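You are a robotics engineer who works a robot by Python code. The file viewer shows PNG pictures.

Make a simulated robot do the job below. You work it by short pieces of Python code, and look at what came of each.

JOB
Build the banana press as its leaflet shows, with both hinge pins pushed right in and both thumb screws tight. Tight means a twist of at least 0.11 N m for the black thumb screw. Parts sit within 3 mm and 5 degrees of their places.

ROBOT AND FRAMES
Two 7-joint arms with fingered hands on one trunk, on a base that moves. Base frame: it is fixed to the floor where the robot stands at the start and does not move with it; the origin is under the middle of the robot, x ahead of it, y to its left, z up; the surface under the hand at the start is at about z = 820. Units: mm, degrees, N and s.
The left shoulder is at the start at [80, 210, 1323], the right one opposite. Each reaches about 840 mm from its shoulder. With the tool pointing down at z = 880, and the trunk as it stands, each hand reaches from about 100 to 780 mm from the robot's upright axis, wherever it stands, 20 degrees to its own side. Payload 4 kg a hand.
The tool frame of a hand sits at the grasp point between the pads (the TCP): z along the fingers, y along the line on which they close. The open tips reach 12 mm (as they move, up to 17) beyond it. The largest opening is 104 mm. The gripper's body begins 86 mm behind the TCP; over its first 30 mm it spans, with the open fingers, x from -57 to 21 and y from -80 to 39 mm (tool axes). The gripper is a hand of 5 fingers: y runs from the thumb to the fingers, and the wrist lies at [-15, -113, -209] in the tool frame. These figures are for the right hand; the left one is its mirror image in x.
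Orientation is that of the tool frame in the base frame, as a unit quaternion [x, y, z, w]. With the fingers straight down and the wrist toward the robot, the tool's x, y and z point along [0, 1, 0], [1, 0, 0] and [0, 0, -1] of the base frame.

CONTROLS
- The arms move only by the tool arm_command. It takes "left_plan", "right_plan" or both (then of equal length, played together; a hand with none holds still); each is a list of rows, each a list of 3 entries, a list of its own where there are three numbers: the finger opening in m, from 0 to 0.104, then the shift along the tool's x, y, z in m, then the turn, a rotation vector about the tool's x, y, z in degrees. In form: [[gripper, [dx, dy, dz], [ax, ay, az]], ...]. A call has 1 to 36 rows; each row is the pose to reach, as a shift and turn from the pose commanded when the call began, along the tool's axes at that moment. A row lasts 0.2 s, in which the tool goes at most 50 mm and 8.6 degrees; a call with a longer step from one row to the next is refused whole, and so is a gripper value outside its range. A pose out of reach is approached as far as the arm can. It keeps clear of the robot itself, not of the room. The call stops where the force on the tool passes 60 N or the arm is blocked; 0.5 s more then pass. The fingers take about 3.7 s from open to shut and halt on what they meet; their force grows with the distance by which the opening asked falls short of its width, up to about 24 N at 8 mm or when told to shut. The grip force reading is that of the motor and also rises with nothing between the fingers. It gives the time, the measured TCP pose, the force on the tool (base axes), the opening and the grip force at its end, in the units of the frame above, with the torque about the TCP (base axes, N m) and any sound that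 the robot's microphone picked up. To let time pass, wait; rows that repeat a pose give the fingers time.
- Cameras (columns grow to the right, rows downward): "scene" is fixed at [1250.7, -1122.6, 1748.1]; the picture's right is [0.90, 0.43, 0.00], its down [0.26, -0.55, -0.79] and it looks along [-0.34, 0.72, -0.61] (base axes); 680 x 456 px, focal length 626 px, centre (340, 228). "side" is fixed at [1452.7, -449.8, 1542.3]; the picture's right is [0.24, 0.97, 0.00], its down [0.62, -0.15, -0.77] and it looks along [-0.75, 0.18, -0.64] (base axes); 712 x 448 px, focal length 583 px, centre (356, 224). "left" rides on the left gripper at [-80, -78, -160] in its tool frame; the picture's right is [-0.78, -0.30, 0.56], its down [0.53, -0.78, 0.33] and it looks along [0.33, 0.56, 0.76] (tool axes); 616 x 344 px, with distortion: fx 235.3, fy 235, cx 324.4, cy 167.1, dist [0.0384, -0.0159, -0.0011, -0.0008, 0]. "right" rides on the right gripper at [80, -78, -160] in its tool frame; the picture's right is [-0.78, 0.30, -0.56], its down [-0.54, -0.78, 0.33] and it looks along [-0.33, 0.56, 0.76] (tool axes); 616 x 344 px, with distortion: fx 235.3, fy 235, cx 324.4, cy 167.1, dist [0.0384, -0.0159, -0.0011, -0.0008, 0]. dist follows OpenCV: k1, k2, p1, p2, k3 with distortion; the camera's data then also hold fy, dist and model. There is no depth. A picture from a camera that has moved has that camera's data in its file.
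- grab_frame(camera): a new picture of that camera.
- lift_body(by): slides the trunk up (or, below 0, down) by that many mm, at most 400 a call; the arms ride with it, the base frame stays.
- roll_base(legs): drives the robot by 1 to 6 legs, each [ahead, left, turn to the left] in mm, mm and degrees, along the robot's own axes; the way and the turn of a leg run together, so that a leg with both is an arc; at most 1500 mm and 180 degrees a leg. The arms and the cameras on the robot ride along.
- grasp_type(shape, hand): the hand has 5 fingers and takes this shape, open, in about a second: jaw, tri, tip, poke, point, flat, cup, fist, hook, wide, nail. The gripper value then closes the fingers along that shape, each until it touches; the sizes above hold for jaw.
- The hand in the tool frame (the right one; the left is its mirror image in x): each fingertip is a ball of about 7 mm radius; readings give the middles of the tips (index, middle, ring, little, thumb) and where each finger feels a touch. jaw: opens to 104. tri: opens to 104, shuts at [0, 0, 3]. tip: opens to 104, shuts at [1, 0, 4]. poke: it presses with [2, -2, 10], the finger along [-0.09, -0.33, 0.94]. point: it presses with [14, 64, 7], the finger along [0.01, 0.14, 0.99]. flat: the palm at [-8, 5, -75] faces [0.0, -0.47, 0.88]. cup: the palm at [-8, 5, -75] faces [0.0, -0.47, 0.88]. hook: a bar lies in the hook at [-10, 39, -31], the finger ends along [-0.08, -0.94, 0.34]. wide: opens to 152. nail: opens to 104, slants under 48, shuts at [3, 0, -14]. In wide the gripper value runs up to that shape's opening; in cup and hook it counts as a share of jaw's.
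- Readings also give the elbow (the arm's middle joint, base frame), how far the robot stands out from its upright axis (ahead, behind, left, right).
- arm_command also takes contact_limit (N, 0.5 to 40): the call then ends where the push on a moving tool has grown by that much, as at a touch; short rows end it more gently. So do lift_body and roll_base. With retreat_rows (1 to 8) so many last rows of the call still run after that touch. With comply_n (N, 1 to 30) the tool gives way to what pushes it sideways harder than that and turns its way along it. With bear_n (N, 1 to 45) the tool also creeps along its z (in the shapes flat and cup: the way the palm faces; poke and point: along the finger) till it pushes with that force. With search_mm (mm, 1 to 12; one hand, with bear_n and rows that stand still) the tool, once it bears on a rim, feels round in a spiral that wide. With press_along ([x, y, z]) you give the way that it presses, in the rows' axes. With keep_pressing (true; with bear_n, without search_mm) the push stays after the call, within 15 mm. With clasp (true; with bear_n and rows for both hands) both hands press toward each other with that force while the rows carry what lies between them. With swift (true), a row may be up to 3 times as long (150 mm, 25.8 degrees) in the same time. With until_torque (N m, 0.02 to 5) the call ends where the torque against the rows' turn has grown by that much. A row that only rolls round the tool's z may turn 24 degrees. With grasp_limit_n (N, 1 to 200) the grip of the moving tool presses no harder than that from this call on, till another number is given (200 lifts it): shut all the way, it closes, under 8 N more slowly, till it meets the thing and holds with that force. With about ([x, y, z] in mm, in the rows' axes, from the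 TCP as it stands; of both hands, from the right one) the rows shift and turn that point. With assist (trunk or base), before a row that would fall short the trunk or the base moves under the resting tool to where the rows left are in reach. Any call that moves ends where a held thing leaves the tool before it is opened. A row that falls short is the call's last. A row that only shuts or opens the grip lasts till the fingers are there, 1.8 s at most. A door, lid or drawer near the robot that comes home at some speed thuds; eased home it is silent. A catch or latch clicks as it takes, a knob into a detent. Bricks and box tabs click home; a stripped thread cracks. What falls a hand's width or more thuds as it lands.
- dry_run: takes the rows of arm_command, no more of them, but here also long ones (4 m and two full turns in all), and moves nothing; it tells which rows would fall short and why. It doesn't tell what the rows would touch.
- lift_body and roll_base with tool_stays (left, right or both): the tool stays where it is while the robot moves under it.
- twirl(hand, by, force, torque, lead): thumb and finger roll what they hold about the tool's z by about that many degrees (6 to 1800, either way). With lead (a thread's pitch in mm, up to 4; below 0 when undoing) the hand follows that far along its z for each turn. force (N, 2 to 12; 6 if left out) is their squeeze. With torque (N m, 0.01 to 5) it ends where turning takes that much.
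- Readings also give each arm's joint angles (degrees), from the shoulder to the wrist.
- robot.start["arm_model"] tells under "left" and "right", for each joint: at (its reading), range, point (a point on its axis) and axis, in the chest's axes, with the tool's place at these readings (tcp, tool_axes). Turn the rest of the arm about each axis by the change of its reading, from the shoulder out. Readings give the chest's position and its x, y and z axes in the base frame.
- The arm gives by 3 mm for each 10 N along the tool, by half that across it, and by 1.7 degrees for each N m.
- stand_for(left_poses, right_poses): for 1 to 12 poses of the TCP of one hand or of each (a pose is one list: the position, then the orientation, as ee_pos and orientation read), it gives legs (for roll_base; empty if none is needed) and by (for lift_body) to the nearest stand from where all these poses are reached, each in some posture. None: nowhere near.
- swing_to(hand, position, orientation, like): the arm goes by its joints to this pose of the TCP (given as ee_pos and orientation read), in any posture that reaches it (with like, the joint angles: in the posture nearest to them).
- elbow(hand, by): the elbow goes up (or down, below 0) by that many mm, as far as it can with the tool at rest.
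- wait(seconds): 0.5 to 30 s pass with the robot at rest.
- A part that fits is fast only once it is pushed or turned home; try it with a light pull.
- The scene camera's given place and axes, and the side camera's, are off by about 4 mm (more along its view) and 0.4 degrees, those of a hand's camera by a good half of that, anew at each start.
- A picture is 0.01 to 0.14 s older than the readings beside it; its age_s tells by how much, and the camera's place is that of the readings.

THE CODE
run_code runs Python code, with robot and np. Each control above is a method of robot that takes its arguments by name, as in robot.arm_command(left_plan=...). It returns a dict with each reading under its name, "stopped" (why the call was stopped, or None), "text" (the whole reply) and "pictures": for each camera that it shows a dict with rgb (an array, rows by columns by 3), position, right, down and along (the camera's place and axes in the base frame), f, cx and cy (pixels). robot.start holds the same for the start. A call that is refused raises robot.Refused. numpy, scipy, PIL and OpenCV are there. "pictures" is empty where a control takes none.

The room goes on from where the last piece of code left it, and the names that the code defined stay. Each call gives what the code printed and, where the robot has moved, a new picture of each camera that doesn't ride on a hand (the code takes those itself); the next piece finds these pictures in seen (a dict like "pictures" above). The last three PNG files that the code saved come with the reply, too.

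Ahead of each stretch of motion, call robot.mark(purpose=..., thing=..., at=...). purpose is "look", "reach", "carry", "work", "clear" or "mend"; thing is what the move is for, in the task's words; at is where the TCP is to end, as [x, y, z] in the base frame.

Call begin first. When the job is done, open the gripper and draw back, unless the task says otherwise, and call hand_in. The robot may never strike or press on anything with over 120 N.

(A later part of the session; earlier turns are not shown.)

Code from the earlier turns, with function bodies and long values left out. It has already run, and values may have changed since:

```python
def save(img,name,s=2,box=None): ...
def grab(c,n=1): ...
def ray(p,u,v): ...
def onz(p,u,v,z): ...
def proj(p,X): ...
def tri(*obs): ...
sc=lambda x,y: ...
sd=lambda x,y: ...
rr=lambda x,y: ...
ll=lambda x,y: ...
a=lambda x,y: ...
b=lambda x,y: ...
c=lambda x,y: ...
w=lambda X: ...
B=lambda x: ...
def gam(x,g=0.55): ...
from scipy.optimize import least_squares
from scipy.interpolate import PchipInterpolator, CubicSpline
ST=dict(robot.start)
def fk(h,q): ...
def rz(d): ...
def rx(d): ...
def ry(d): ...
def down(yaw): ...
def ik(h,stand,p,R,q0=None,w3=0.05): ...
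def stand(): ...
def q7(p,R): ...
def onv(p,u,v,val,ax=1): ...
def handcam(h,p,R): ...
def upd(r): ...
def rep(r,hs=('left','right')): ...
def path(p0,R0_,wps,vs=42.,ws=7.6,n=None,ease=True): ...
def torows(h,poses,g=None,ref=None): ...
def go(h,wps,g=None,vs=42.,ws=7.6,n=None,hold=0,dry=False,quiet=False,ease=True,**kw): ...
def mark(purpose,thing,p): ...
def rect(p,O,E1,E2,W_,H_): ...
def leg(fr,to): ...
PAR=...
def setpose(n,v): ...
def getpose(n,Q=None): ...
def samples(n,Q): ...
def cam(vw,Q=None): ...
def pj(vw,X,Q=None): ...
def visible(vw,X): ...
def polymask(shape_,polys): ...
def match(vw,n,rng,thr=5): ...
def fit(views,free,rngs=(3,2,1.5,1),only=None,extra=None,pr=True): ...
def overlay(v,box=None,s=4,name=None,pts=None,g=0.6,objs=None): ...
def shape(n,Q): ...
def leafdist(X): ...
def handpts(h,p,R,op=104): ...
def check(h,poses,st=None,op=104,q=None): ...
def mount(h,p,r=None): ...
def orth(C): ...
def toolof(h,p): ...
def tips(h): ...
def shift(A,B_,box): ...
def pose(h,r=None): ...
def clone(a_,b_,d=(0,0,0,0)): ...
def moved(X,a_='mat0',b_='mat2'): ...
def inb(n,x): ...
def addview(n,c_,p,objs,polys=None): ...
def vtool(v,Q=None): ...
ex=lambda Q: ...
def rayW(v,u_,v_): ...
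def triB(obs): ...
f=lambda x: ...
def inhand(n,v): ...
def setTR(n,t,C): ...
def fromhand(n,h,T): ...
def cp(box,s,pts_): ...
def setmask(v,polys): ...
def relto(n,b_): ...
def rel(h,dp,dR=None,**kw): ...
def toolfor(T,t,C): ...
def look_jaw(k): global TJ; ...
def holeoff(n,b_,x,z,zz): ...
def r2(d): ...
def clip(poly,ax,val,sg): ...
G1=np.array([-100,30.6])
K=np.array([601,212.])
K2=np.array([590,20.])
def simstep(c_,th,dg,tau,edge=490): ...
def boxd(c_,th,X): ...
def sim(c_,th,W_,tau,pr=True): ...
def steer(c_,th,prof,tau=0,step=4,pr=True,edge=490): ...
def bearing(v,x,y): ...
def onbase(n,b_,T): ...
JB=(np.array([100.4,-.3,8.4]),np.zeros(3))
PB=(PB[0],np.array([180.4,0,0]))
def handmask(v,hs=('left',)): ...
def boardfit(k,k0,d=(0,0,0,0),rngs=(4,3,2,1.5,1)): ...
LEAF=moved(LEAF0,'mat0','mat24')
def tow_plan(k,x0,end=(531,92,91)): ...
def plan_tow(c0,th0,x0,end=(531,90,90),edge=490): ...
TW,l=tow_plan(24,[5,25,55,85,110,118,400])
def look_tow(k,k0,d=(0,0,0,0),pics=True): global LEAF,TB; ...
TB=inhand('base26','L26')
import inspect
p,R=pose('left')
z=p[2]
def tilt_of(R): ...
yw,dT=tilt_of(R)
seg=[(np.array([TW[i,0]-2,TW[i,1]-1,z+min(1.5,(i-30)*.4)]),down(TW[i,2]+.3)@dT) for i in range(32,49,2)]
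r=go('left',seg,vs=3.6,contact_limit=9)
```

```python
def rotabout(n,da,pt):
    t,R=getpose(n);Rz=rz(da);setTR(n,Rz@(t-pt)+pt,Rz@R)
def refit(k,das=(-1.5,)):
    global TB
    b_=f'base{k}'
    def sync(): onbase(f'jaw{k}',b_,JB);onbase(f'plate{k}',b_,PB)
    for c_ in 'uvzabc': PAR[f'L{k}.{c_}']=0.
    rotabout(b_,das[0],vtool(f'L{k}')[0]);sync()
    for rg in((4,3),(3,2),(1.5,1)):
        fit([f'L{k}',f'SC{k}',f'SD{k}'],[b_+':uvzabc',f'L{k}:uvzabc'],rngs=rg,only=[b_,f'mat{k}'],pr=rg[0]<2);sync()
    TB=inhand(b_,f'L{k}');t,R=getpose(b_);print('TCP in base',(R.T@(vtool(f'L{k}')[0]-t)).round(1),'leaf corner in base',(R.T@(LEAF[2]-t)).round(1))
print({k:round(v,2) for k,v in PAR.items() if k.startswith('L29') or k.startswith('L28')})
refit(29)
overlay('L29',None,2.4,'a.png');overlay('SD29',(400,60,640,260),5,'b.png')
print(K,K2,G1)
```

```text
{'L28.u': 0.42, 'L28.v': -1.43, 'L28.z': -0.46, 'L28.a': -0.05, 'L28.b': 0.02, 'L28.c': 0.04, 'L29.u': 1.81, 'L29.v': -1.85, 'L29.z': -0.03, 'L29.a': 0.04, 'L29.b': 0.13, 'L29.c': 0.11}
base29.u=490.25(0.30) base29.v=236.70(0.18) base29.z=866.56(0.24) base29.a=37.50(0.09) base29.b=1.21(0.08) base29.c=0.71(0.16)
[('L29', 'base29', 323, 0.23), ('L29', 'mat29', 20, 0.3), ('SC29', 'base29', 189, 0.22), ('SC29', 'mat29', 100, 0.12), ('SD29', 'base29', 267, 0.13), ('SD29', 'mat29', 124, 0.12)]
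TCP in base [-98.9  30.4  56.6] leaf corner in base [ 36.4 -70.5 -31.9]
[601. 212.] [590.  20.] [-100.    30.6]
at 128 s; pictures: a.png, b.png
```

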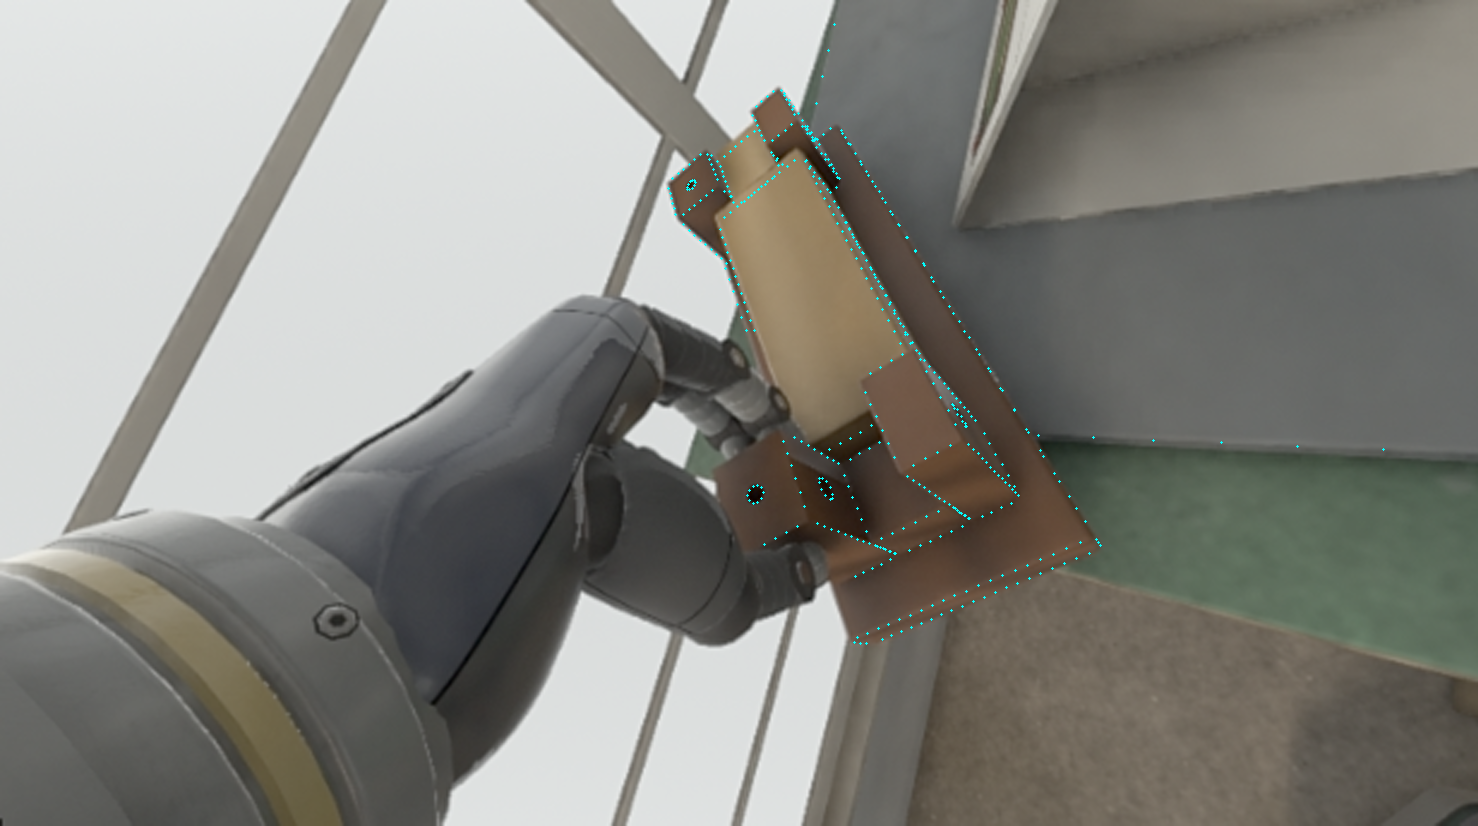

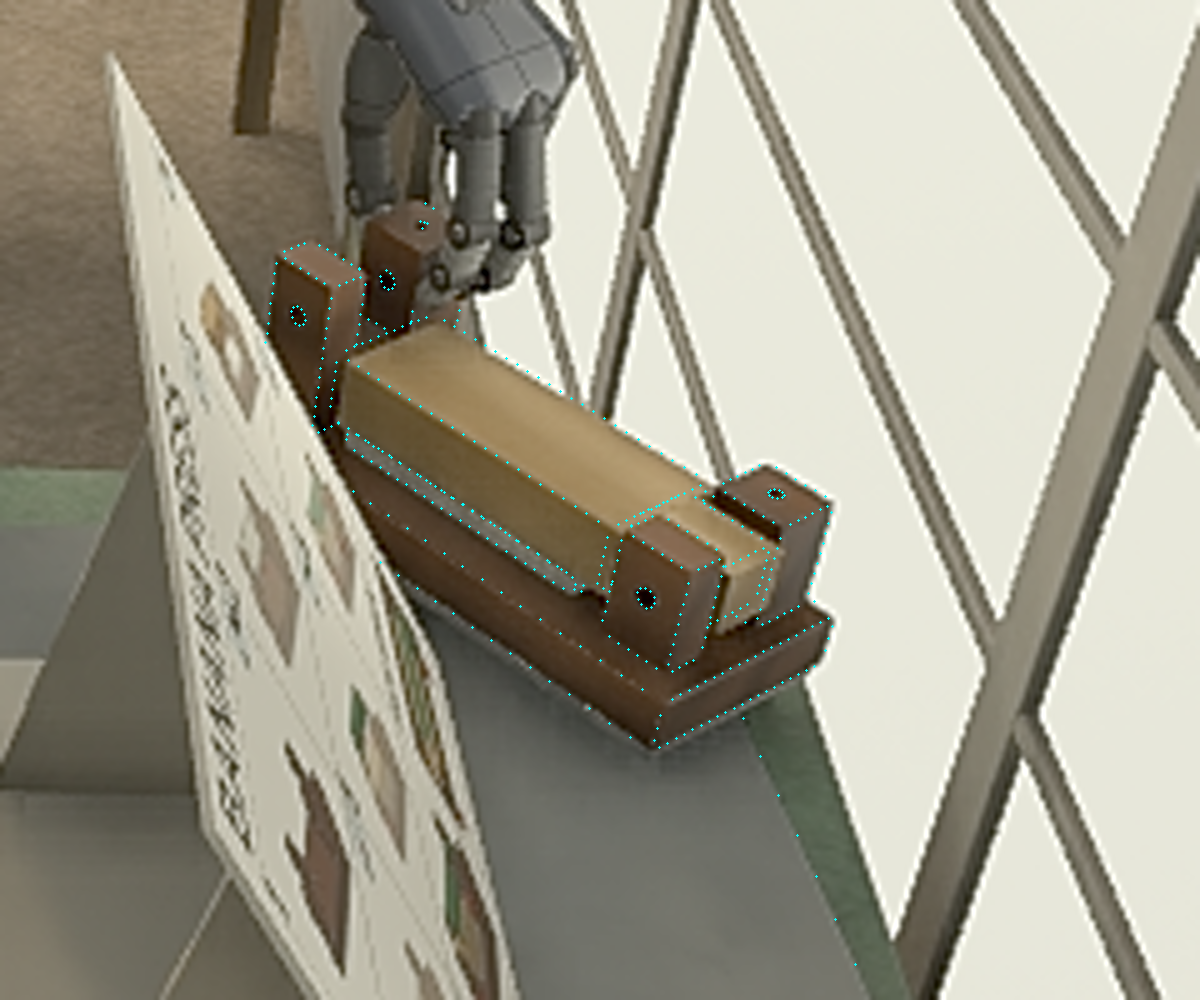

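```python
HG=np.array([-99.2,30.5])
def trail(H,th,A):
    # hitch path H (n,2); contact point A in base; returns angles
    d=A-HG;L_=np.linalg.norm(d);a0=np.degrees(np.arctan2(d[1],d[0]));out=[th];P=H[0]+r2(th)@d
    for h in H[1:]:
        e=P-h;e/=np.linalg.norm(e);P=h+L_*e;out.append(np.degrees(np.arctan2(e[1],e[0]))-a0)
    return np.array(out)
H=np.vstack([[430.2,262.9],TW[32:49,:2]-[2,1]])
for A in([120,-40],[120,0],[120,40],[110,-20],[100,0],[125,-45]): print(A,trail(H,23.9,np.array(A,float))[-1].round(1))
```

```text
[120, -40] 37.3
[120, 0] 35.7
[120, 40] 33.3
[110, -20] 37.2
[100, 0] 36.9
[125, -45] 37.1
at 128 s; pictures: none, as the robot has not moved
```

```python
def plan2(k,end=(500,105,94),A=np.array([120.,-32]),x0=None,clear=11):
    h0=vtool(f'L{k}')[0][:2];th0=PAR[f'base{k}.a'];tm,Rm=getpose(f'mat{k}');Kc=LEAF[2][:2];K2c=np.array([563,12.])
    def sim(x,step=4):
        L_=x[-1];n=70;f=PchipInterpolator(np.linspace(0,1,len(x)-1),x[:-1]);a=np.radians(f((np.arange(n)+.5)/n))
        H=np.vstack([h0,h0-np.cumsum(np.c_[np.cos(a),np.sin(a)],0)*L_/n]);th=trail(H,th0,A)
        C=np.array([h-r2(t)@HG for h,t in zip(H,th)]);cl=np.array([min(boxd(c,t,Kc),boxd(c,t,K2c)) for c,t in zip(C,th)])
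        ov=((C-tm[:2])@Rm[:2,0])+300
        return H,th,C,cl,ov
    def cost(x):
        H,th,C,cl,ov=sim(x)
        return np.r_[np.clip(clear-cl,0,None)*2,np.clip(15-ov,0,None)*.05,C[-1,0]-end[0],.3*(C[-1,1]-end[1]),2*(th[-1]-end[2]),.1*np.diff(x[:-1],2)]
    s=least_squares(cost,np.array([70,80,95,110,125,140,240.]) if x0 is None else x0);print(s.x.round(),s.cost.round(1))
    H,th,C,cl,ov=sim(s.x);return np.c_[H,th,C,cl,ov]
T2=plan2(29);print(T2[::4].round(1),T2[-1].round(1))
```

```text
[ 61.  81.  99. 118. 144. 176. 254.] 9.5
[[394.7 200.8  37.5 491.9 237.   20.   44.7]
 [388.3 187.8  39.9 484.  228.   19.5  36.2]
 [383.3 174.2  42.4 477.1 218.6  19.1  28.6]
 [379.7 160.2  45.1 471.3 208.9  18.7  22. ]
 [377.3 145.9  47.9 466.5 199.   18.4  16.5]
 [376.3 131.4  50.8 462.7 189.   18.2  12. ]
 [376.6 116.9  53.7 459.8 178.9  18.2   8.4]
 [378.1 102.5  56.8 458.  168.8  18.4   5.8]
 [380.9  88.3  59.9 457.1 158.8  18.6   4.2]
 [385.   74.4  63.  457.2 149.   19.    3.5]
 [390.4  60.9  66.3 458.2 139.5  19.5   3.8]
 [397.1  48.1  69.6 460.3 130.4  20.    5.2]
 [405.3  36.2  73.  463.5 122.1  20.5   7.8]
 [415.   25.4  76.5 467.9 114.7  20.8  11.7]
 [426.2  16.2  80.  473.4 108.6  20.8  16.7]
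 [438.6   8.6  83.6 479.9 103.8  20.5  22.8]
 [451.9   3.1  87.3 487.1 100.7  19.8  29.8]
 [466.   -0.3  90.9 494.9  99.4  17.4  37.4]] [473.2  -1.1  92.7 499.   99.4  10.5  41.5]
at 128 s; pictures: none, as the robot has not moved
```

```python
src=inspect.getsource(plan2).replace('boxd(c,t,K2c))','boxd(c,t,K2c)+5)');exec(src)
T2=plan2(29,end=(506.5,105,92.3),clear=7.5);print(T2[::6].round(1),T2[-1].round(1))
q=ST['left_joint angles'];pr_,Rr=pose('right');Xr,rr=handpts('right',pr_,Rr,30)
er=w(ST['right_elbow']);Ar=np.linspace(er,Xr[1],7);Xr=np.vstack([Xr,Ar]);rr=np.r_[rr,62,42,38,38,38,38,50]
for x in T2[::10]:
    p_=np.array([x[0],x[1],925]);q,e,J=ik('left',stand(),p_,down(x[2]+1),q);X,rad=handpts('left',p_,down(x[2]+1),30)
    A=np.linspace(J[1],J[2],7);X=np.vstack([X,A]);rad=np.r_[rad,62,42,38,38,38,38,50]
    D=np.linalg.norm(X[:,None]-Xr[None],axis=2)-rad[:,None]-rr[None]
    print(x[:3].round(),q,e,J[1],'other arm',D.min().round(),'leaf',(leafdist(X)-rad).min().round())
p,R=pose('left')
print(robot.dry_run(left_plan=torows('left',[(np.array([x[0],x[1],925]),down(x[2]+1)) for x in T2[5::5]]))['text'])
```

```text
[ 65.  84. 103. 122. 144. 166. 245.] 0.3
[[394.7 200.8  37.5 491.9 237.   20.   44.7]
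 [387.2 181.2  41.3 481.9 223.7  18.7  33.7]
 [382.6 160.8  45.3 474.1 209.8  17.5  24.9]
 [380.9 139.9  49.5 468.5 195.5  16.5  18.3]
 [382.1 119.   53.9 465.2 181.2  15.6  13.9]
 [386.2  98.4  58.5 464.  167.1  14.9  11.7]
 [393.2  78.7  63.3 465.1 153.6  14.4  11.7]
 [402.9  60.1  68.1 468.2 140.8  14.   13.9]
 [415.4  43.3  73.1 473.4 129.4  13.4  18.2]
 [430.4  28.6  78.2 480.5 119.6  12.8  24.6]
 [447.6  16.7  83.4 489.3 111.8  11.7  32.7]
 [466.6   7.8  88.7 499.4 106.3  10.3  42.4]] [480.    3.8  92.2 506.7 104.1   8.5  49.5]
[395. 201.  37.] [ 26.   7.  18. 107.   8. -78. -16.] 0.0 [146. -79. 996.] other arm 232.0 leaf 141.0
[384. 168.  44.] [ 24.  -0.  13. 114.   2. -77.  -3.] 0.0 [ 113. -100.  996.] other arm 202.0 leaf 141.0
[381. 133.  51.] [ 21.  -6.   7. 118.  -8. -77.  13.] 0.0 [  87. -112.  999.] other arm 169.0 leaf 139.0
[386.  98.  59.] [ 16.  -8.  -0. 120. -20. -81.  31.] 0.0 [  74. -111. 1001.] other arm 135.0 leaf 133.0
[399.  66.  67.] [ 10.  -5.  -6. 118. -30. -89.  48.] 0.0 [ 82. -99. 999.] other arm 105.0 leaf 122.0
[420.  38.  75.] [  3.   1. -10. 113. -35. -99.  62.] 0.0 [111. -85. 996.] other arm 84.0 leaf 111.0
[448.  17.  83.] [  -3.    9.  -11.  104.  -37. -107.   74.] 0.0 [155. -77. 997.] other arm 78.0 leaf 98.0
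[480.   4.  92.] [  -8.   18.   -9.   94.  -37. -113.   84.] 0.0 [ 202.  -77. 1005.] other arm 56.0 leaf 79.0
every row is in reach
left fingertips at the last pose, as now bent (base frame): [[478.0, -115.0, 923.0], [461.0, -110.0, 924.0], [438.0, -132.0, 992.0], [426.0, -130.0, 996.0], [458.0, -154.0, 923.0]]
at 128 s; pictures: scene, side
```

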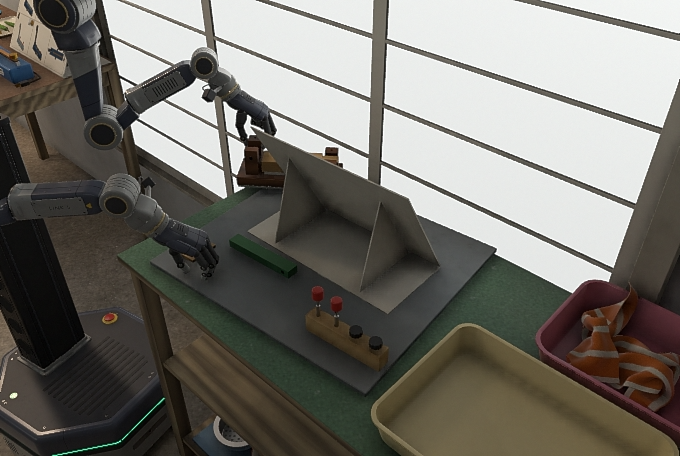

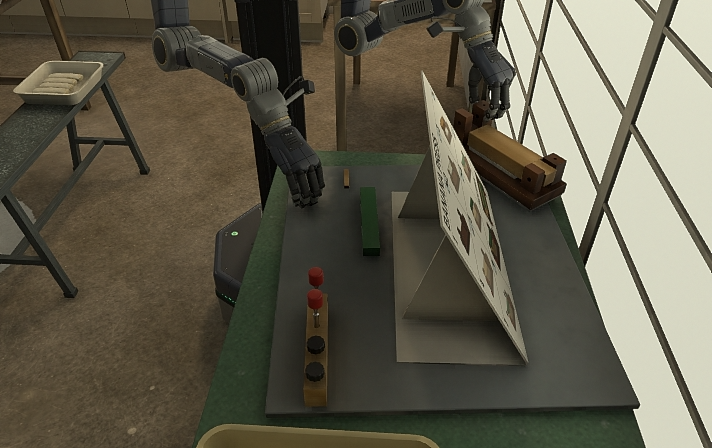

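```python
p,R=pose('left');z=p[2];yw,dT=tilt_of(R);print(yw)
seg=[(np.array([x[0],x[1],z-min(1.,i*.2)]),down(x[2]+1.5)@dT) for i,x in enumerate(T2[2:37:2])]
r=go('left',seg,vs=3.75,contact_limit=9)
look_tow(30,29);t,R=getpose('base30');print('leaf corner in base',(R.T@(LEAF[2]-t)).round(1))
```

```text
39.38555544791289
stopped: None t 136.0
left [393.5  80.3 925.7] y [ 0.418  0.909 -0.004] z [ 0.006 -0.007 -1.   ] 
  F [  3.6   3.5 -14.1] T [0.07 0.   0.03] open 24.6 gf 24.1 
  q [6.2, -5.9, 1.5, 119.1, -25.6, -86.3, 42.7] elb [  75.8 -100.  1000.2]
  > left_touch: [[-9.5, 16.0, 4.4], [8.5, 15.7, 4.3], -, -, [-0.1, -18.3, 3.1]]
  > right_still pressing with: 22
  > right_touch: [[10.3, 19.3, 11.9], -, -, -, [3.7, -22.6, 10.3]]
  > left joints allow a turn about the tool's z of: [110.0, -40.0]
  stand [  86.7 -305.9   10.7 1295.8]
mat30.u=759.80(0.14) mat30.v=73.06(0.14) mat30.a=4.37(0.04) green30.u=739.56(0.31) green30.v=-27.90(0.22) green30.a=4.13(0.16) rack30.u=976.52(0.28) rack30.v=-101.11(0.12) rack30.a=4.26(0.12)
[('SC30', 'mat30', 100, 0.12), ('SC30', 'green30', 107, 0.12), ('SC30', 'rack30', 102, 0.12), ('SD30', 'mat30', 136, 0.13), ('SD30', 'green30', 106, 0.14), ('SD30', 'rack30', 93, 0.16)]
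base30.u=463.14(0.34) base30.v=156.12(0.15) base30.z=865.83(0.27) base30.a=65.36(0.10) base30.b=0.81(0.09) base30.c=0.16(0.17)
[('L30', 'base30', 312, 0.25), ('L30', 'mat30', 14, 0.2), ('SC30', 'base30', 184, 0.26), ('SC30', 'mat30', 100, 0.12), ('SD30', 'base30', 269, 0.22), ('SD30', 'mat30', 136, 0.12)]
board moved [-46.5   4.8  -0. ] leaf [[561.0, 50.0, 1095.0], [561.0, 202.0, 833.0]] TCP in base [-98.8  30.9  57.3]
leaf corner in base [ 83.2 -69.4 -31.5]
at 136 s; pictures: scene, side, a.png, b.png
```

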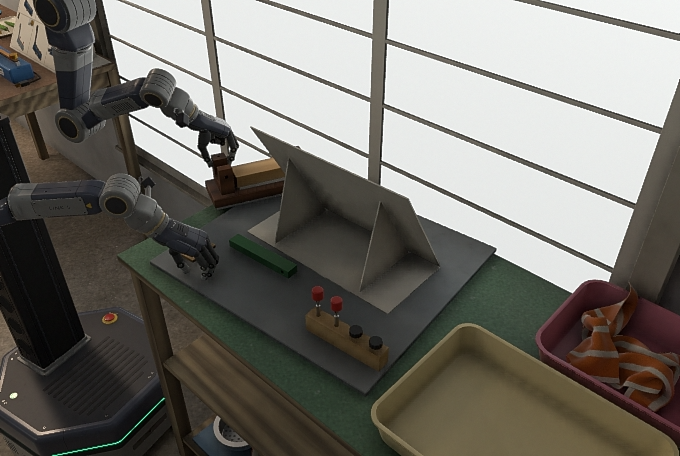

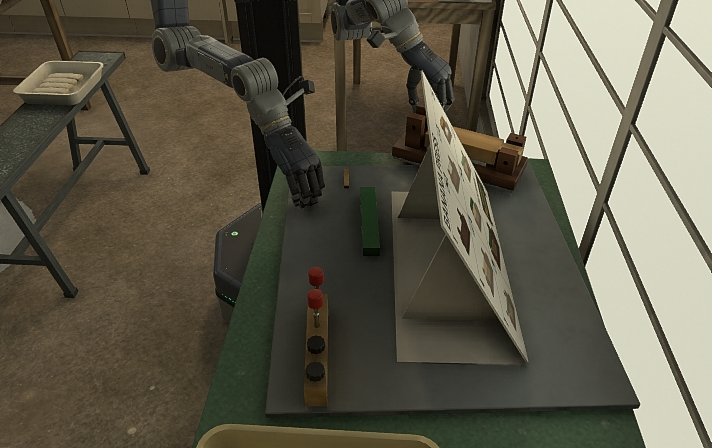

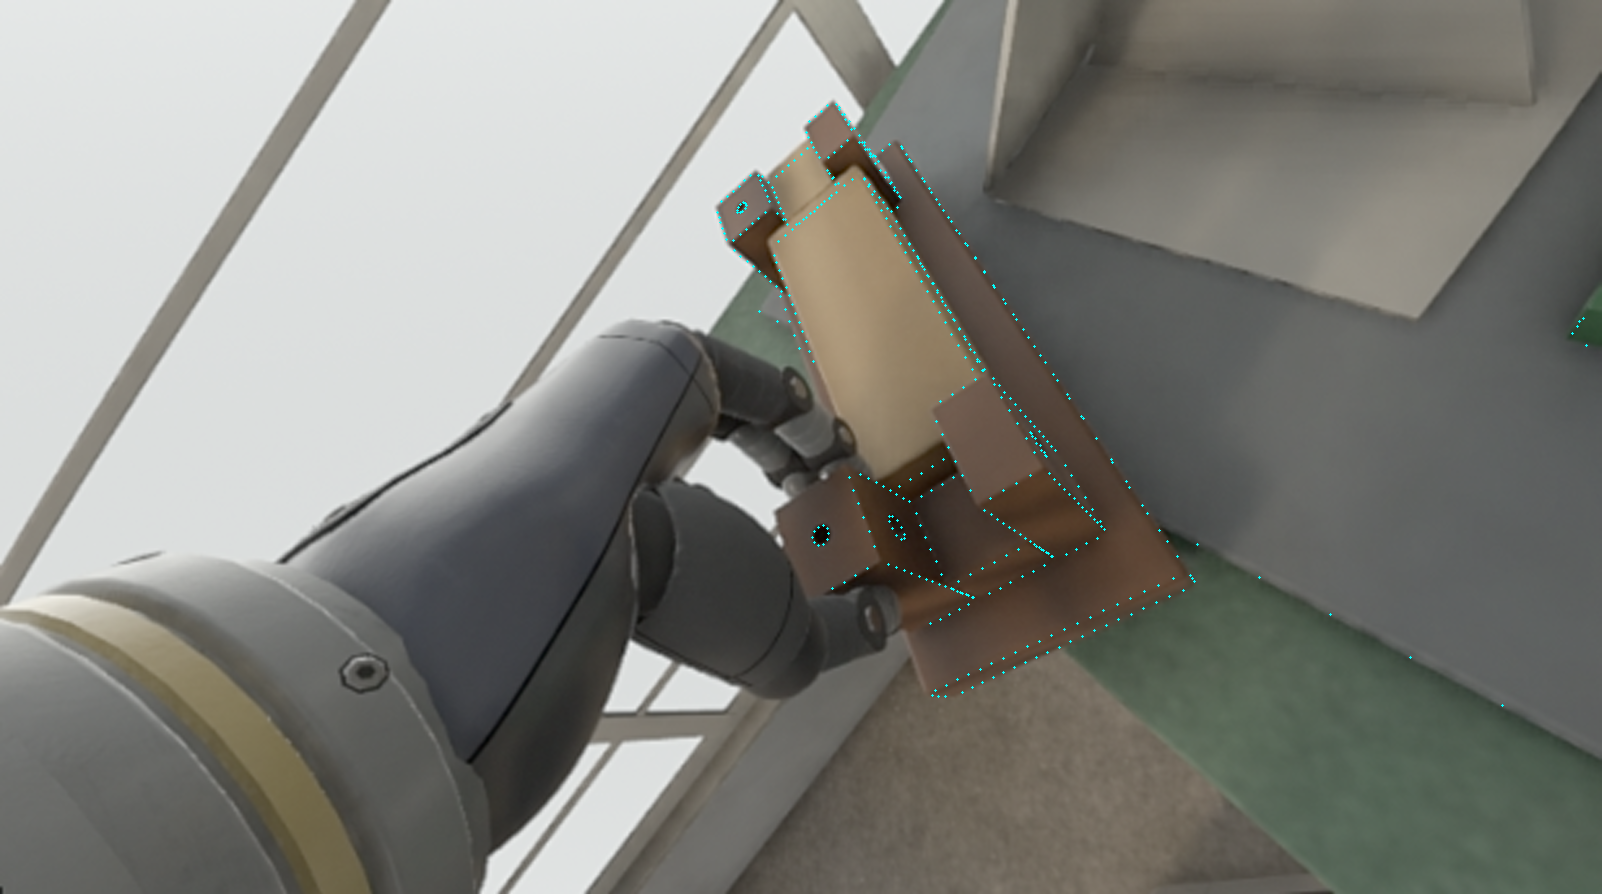

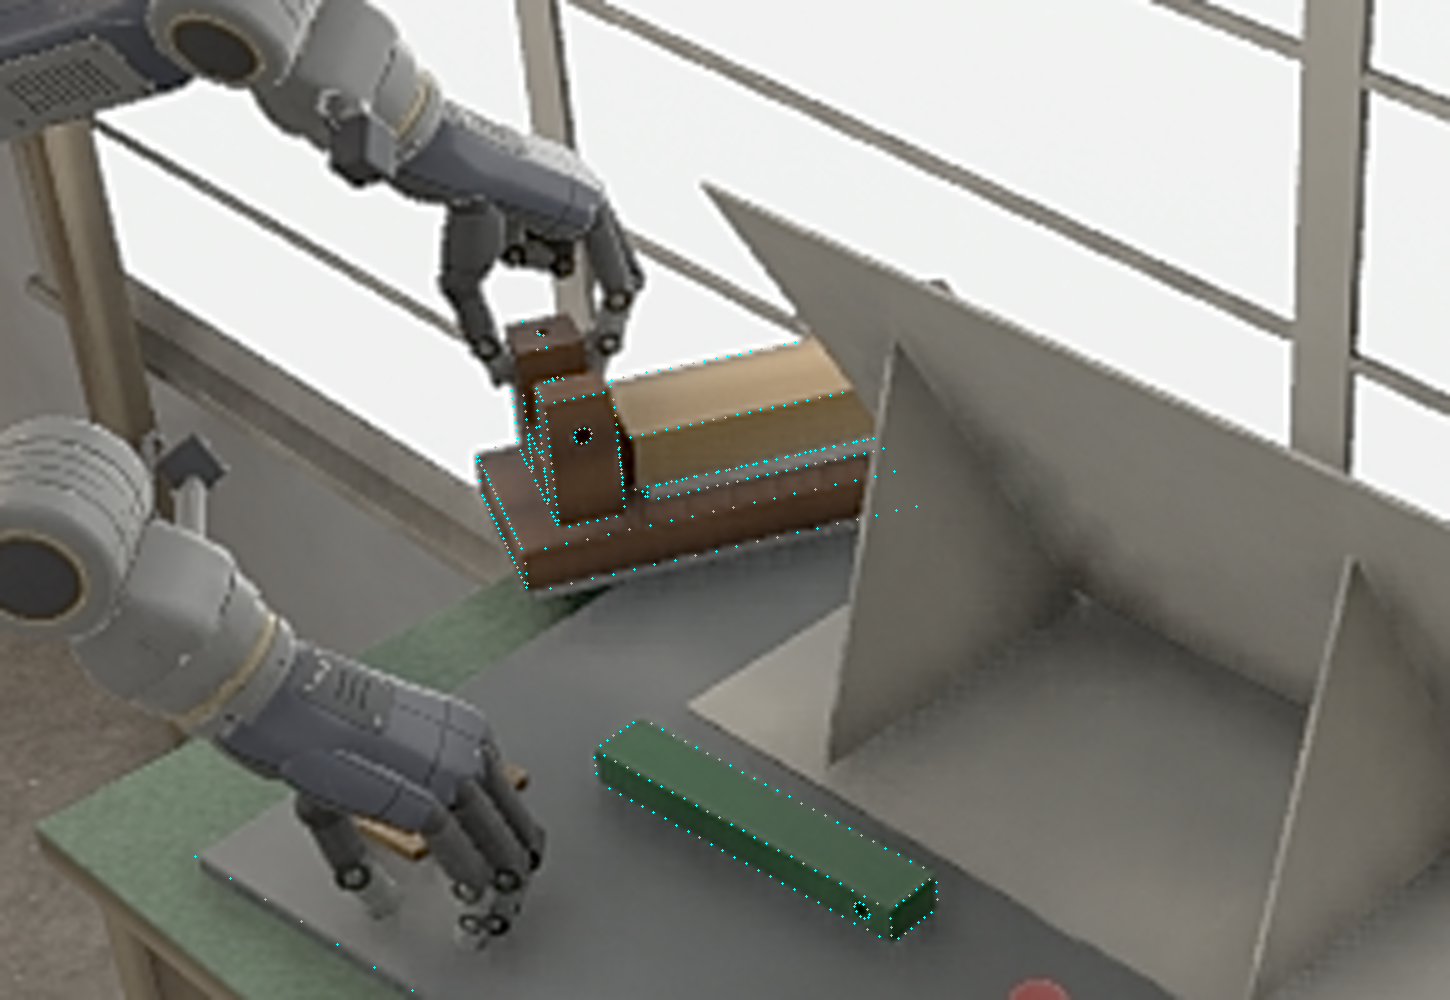

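```python
T3=plan2(30,end=(506,105,92.3),clear=7.5,x0=np.array([115,128,140,152,165,118.]),A=np.array([110.,-25]));print(T3[::10].round(1),T3[-1].round(1))
p,R=pose('left');z=p[2];yw,dT=tilt_of(R);off=p[:2]-T3[0,:2];print(off)
seg=[(np.array([x[0]+off[0],x[1]+off[1],z]),down(x[2])@dT) for i,x in enumerate(T3[4:61:4])]
r=go('left',seg,vs=3.75,contact_limit=9)
look_tow(31,30);t,R=getpose('base31');print('leaf corner in base',(R.T@(LEAF[2]-t)).round(1))
```

```text
[166. 152. 138. 126. 114. 117.] 0.6
[[394.3  79.9  65.4 463.4 157.3  20.2  10.9]
 [410.2  74.8  69.5 473.5 157.   16.4  20.9]
 [425.1  67.5  73.9 482.  154.3  12.9  29.2]
 [439.   58.2  78.3 489.  149.1   9.9  35.8]
 [451.4  47.2  82.5 494.7 141.5   8.1  40.9]
 [462.4  34.7  86.3 499.2 131.7   7.5  44.6]
 [471.8  20.9  89.8 502.7 120.    8.2  47.2]
 [479.5   6.2  92.6 505.4 106.7   8.9  48.9]] [479.5   6.2  92.6 505.4 106.7   8.9  48.9]
[-0.8750066   0.45679021]
stopped: stopped in row 9 (left hand): the force on the tool changed by as much as was asked; the commanded pose now lies on the row's line, as far along as the tool got t 138.3
left [413.8  70.  927.8] y [ 0.32   0.948 -0.004] z [ 0.007 -0.007 -1.   ] 
  F [ -1.9  -2.4 -10.9] T [-0.05  0.03  0.04] open 23.7 gf 23.9 
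  q [3.5, -0.3, -1.6, 114.9, -30.6, -92.6, 51.5] elb [106.1 -90.9 991.3]
  > left_touch: [[-8.2, 13.8, 3.0], [9.0, 14.0, 3.3], -, -, [1.1, -20.2, 2.6]]
  > right_still pressing with: 22
  > right_touch: [[9.8, 19.1, 12.0], -, -, -, [3.9, -22.1, 11.3]]
  > left joints allow a turn about the tool's z of: [120.0, -40.0]
  > stopped in row 9 (left hand): the force on the tool changed by as much as was asked; the commanded pose now lies on the row's line, as far along as the tool got
  stand [  86.7 -305.9   10.7 1296. ]
mat31.u=759.90(0.14) mat31.v=73.10(0.14) mat31.a=4.37(0.04) green31.u=739.64(0.30) green31.v=-27.88(0.22) green31.a=4.10(0.15) rack31.u=976.66(0.29) rack31.v=-101.09(0.12) rack31.a=4.23(0.12)
[('SC31', 'mat31', 100, 0.13), ('SC31', 'green31', 108, 0.12), ('SC31', 'rack31', 103, 0.12), ('SD31', 'mat31', 136, 0.13), ('SD31', 'green31', 107, 0.13), ('SD31', 'rack31', 94, 0.15)]
base31.u=472.49(0.32) base31.v=150.00(0.14) base31.z=867.34(0.25) base31.a=70.58(0.09) base31.b=1.45(0.08) base31.c=1.05(0.17)
[('L31', 'base31', 320, 0.24), ('L31', 'mat31', 14, 0.14), ('SC31', 'base31', 198, 0.25), ('SC31', 'mat31', 100, 0.12), ('SD31', 'base31', 289, 0.23), ('SD31', 'mat31', 136, 0.12)]
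board moved [-46.4   4.8  -0. ] leaf [[562.0, 50.0, 1095.0], [561.0, 203.0, 833.0]] TCP in base [-96.8  30.1  57.5]
leaf corner in base [ 79.7 -66.3 -31.1]
at 138 s; pictures: scene, side, a.png, b.png
```

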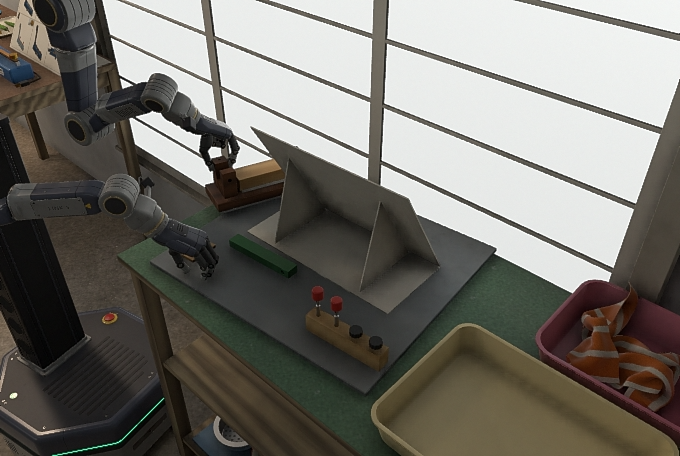

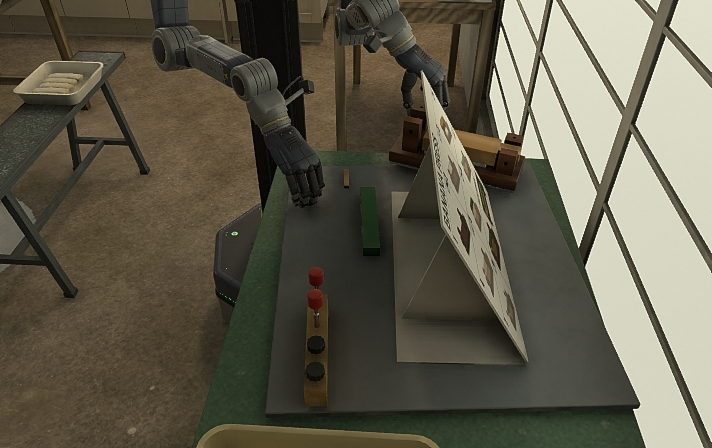

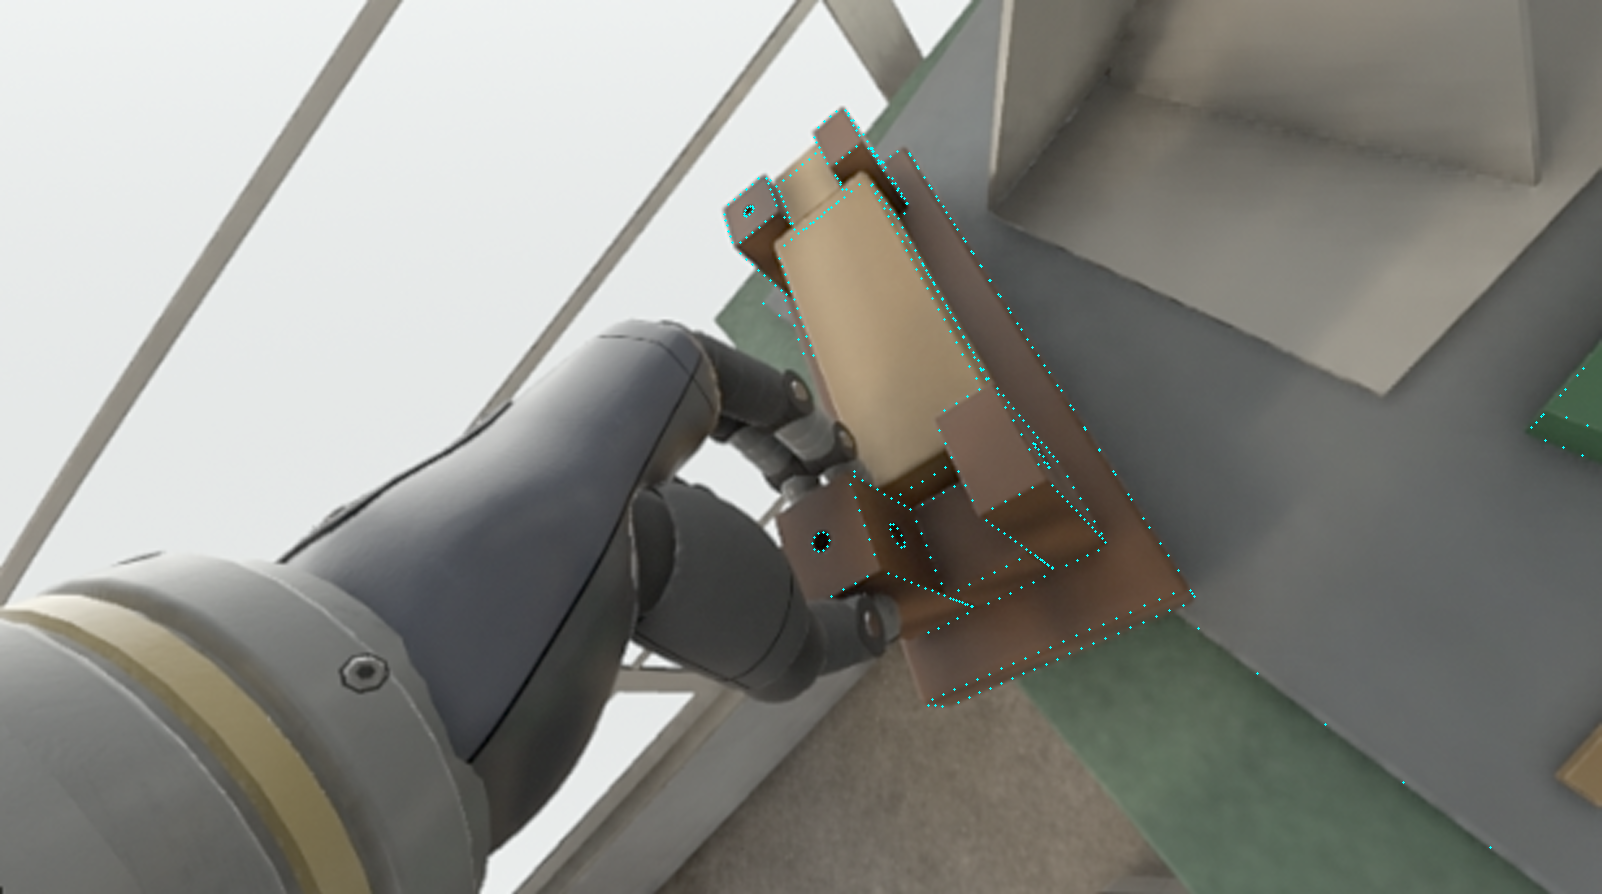

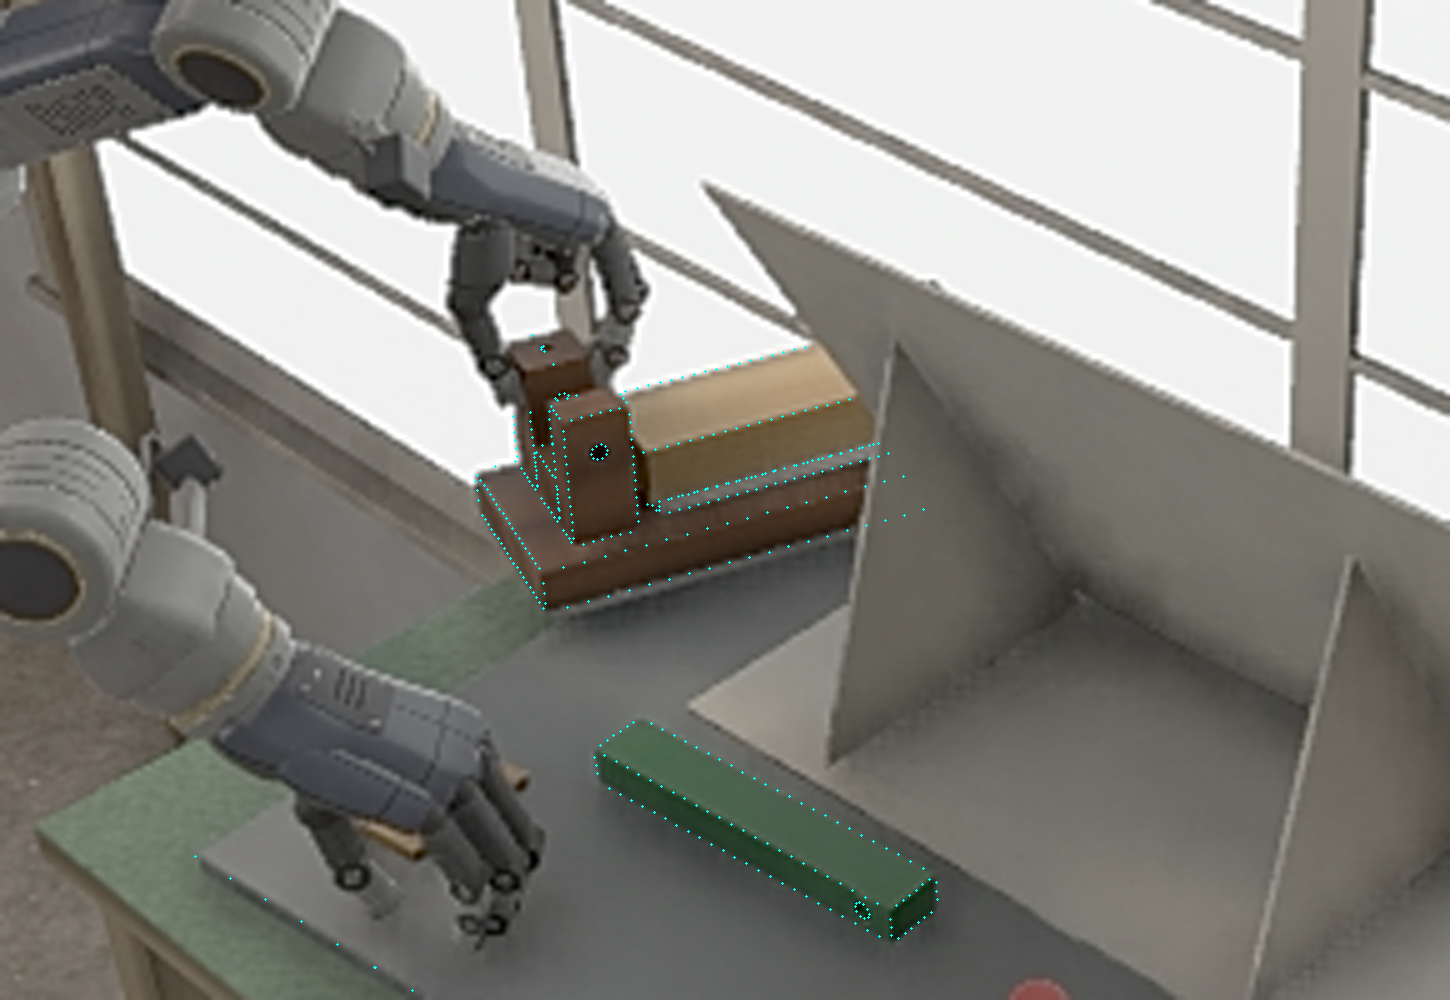

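```python
t,Rb=getpose('base31');h0=(t+Rb@[-99.2,30.5,57])[:2];th0=PAR['base31.a']
for A in([110.,-25],[120,-40],[120,0]):
    H=np.linspace(h0,[479,6],26);th=trail(H,th0,np.array(A));C=np.array([h-r2(t_)@HG for h,t_ in zip(H,th)])
    print(A,th[-1].round(1),C[-1].round(1),np.round([boxd(c,t_,LEAF[2][:2]) for c,t_ in zip(C[::5],th[::5])],1))
p,R=pose('left');z=p[2];yw,dT=tilt_of(R);print(h0,p,yw)
th=trail(H,th0,np.array([115,-25.]))
seg=[(np.array([H[i,0],H[i,1]-.5,z-min(2,i*.25)]),down(th[i])@dT) for i in range(2,23,2)]
r=go('left',seg,vs=3.75,contact_limit=14)
look_tow(32,31);t,R=getpose('base32');print('leaf corner in base',(R.T@(LEAF[2]-t)).round(1))
```

```text
[110.0, -25] 93.0 [504.3 106.7] [15.4 13.5 12.2 11.4 11.3 12. ]
[120, -40] 92.1 [505.9 106.2] [15.4 12.8 10.8  9.4  8.8  9. ]
[120, 0] 91.5 [506.9 106. ] [15.4 12.8 10.5  8.8  7.6  7. ]
[412.23188092  67.63476471] [413.78125597  70.02796539 927.84767099] 71.3599784309735
stopped: None t 143.4
left [472.4  16.6 926.1] y [-0.008  1.     0.003] z [ 0.013  0.003 -1.   ] 
  F [  1.2   3.9 -14.1] T [0.04 0.01 0.  ] open 23.7 gf 23.6 
  q [-6.8, 15.6, -7.5, 97.3, -37.9, -110.0, 79.8] elb [ 187.7  -81.1 1001.1]
  > left_touch: [[-8.6, 16.0, 3.8], [9.3, 16.0, 4.1], -, -, [-0.2, -17.7, 2.5]]
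  > right_still pressing with: 22
  > right_touch: [[9.6, 19.2, 12.6], -, -, -, [3.7, -21.8, 11.0]]
  > left joints allow a turn about the tool's z of: [290.0, -10.0]
  stand [  86.7 -305.9   10.7 1295.9]
mat32.u=759.78(0.14) mat32.v=72.97(0.14) mat32.a=4.39(0.04) green32.u=739.52(0.31) green32.v=-27.94(0.23) green32.a=4.04(0.16) rack32.u=976.51(0.29) rack32.v=-101.12(0.12) rack32.a=4.29(0.12)
[('SC32', 'mat32', 98, 0.12), ('SC32', 'green32', 108, 0.12), ('SC32', 'rack32', 101, 0.11), ('SD32', 'mat32', 136, 0.12), ('SD32', 'green32', 106, 0.14), ('SD32', 'rack32', 95, 0.16)]
base32.u=501.84(0.39) base32.v=115.52(0.12) base32.z=865.61(0.28) base32.a=90.32(0.10) base32.b=0.72(0.08) base32.c=0.18(0.17)
[('L32', 'base32', 288, 0.23), ('L32', 'mat32', 8, 0.17), ('SC32', 'base32', 197, 0.25), ('SC32', 'mat32', 98, 0.12), ('SD32', 'base32', 316, 0.23), ('SD32', 'mat32', 136, 0.12)]
board moved [-46.5   4.7  -0. ] leaf [[561.0, 50.0, 1095.0], [561.0, 202.0, 833.0]] TCP in base [-99.   30.6  58.8]
leaf corner in base [ 86.8 -59.3 -31.3]
at 143 s; pictures: scene, side, a.png, b.png
```

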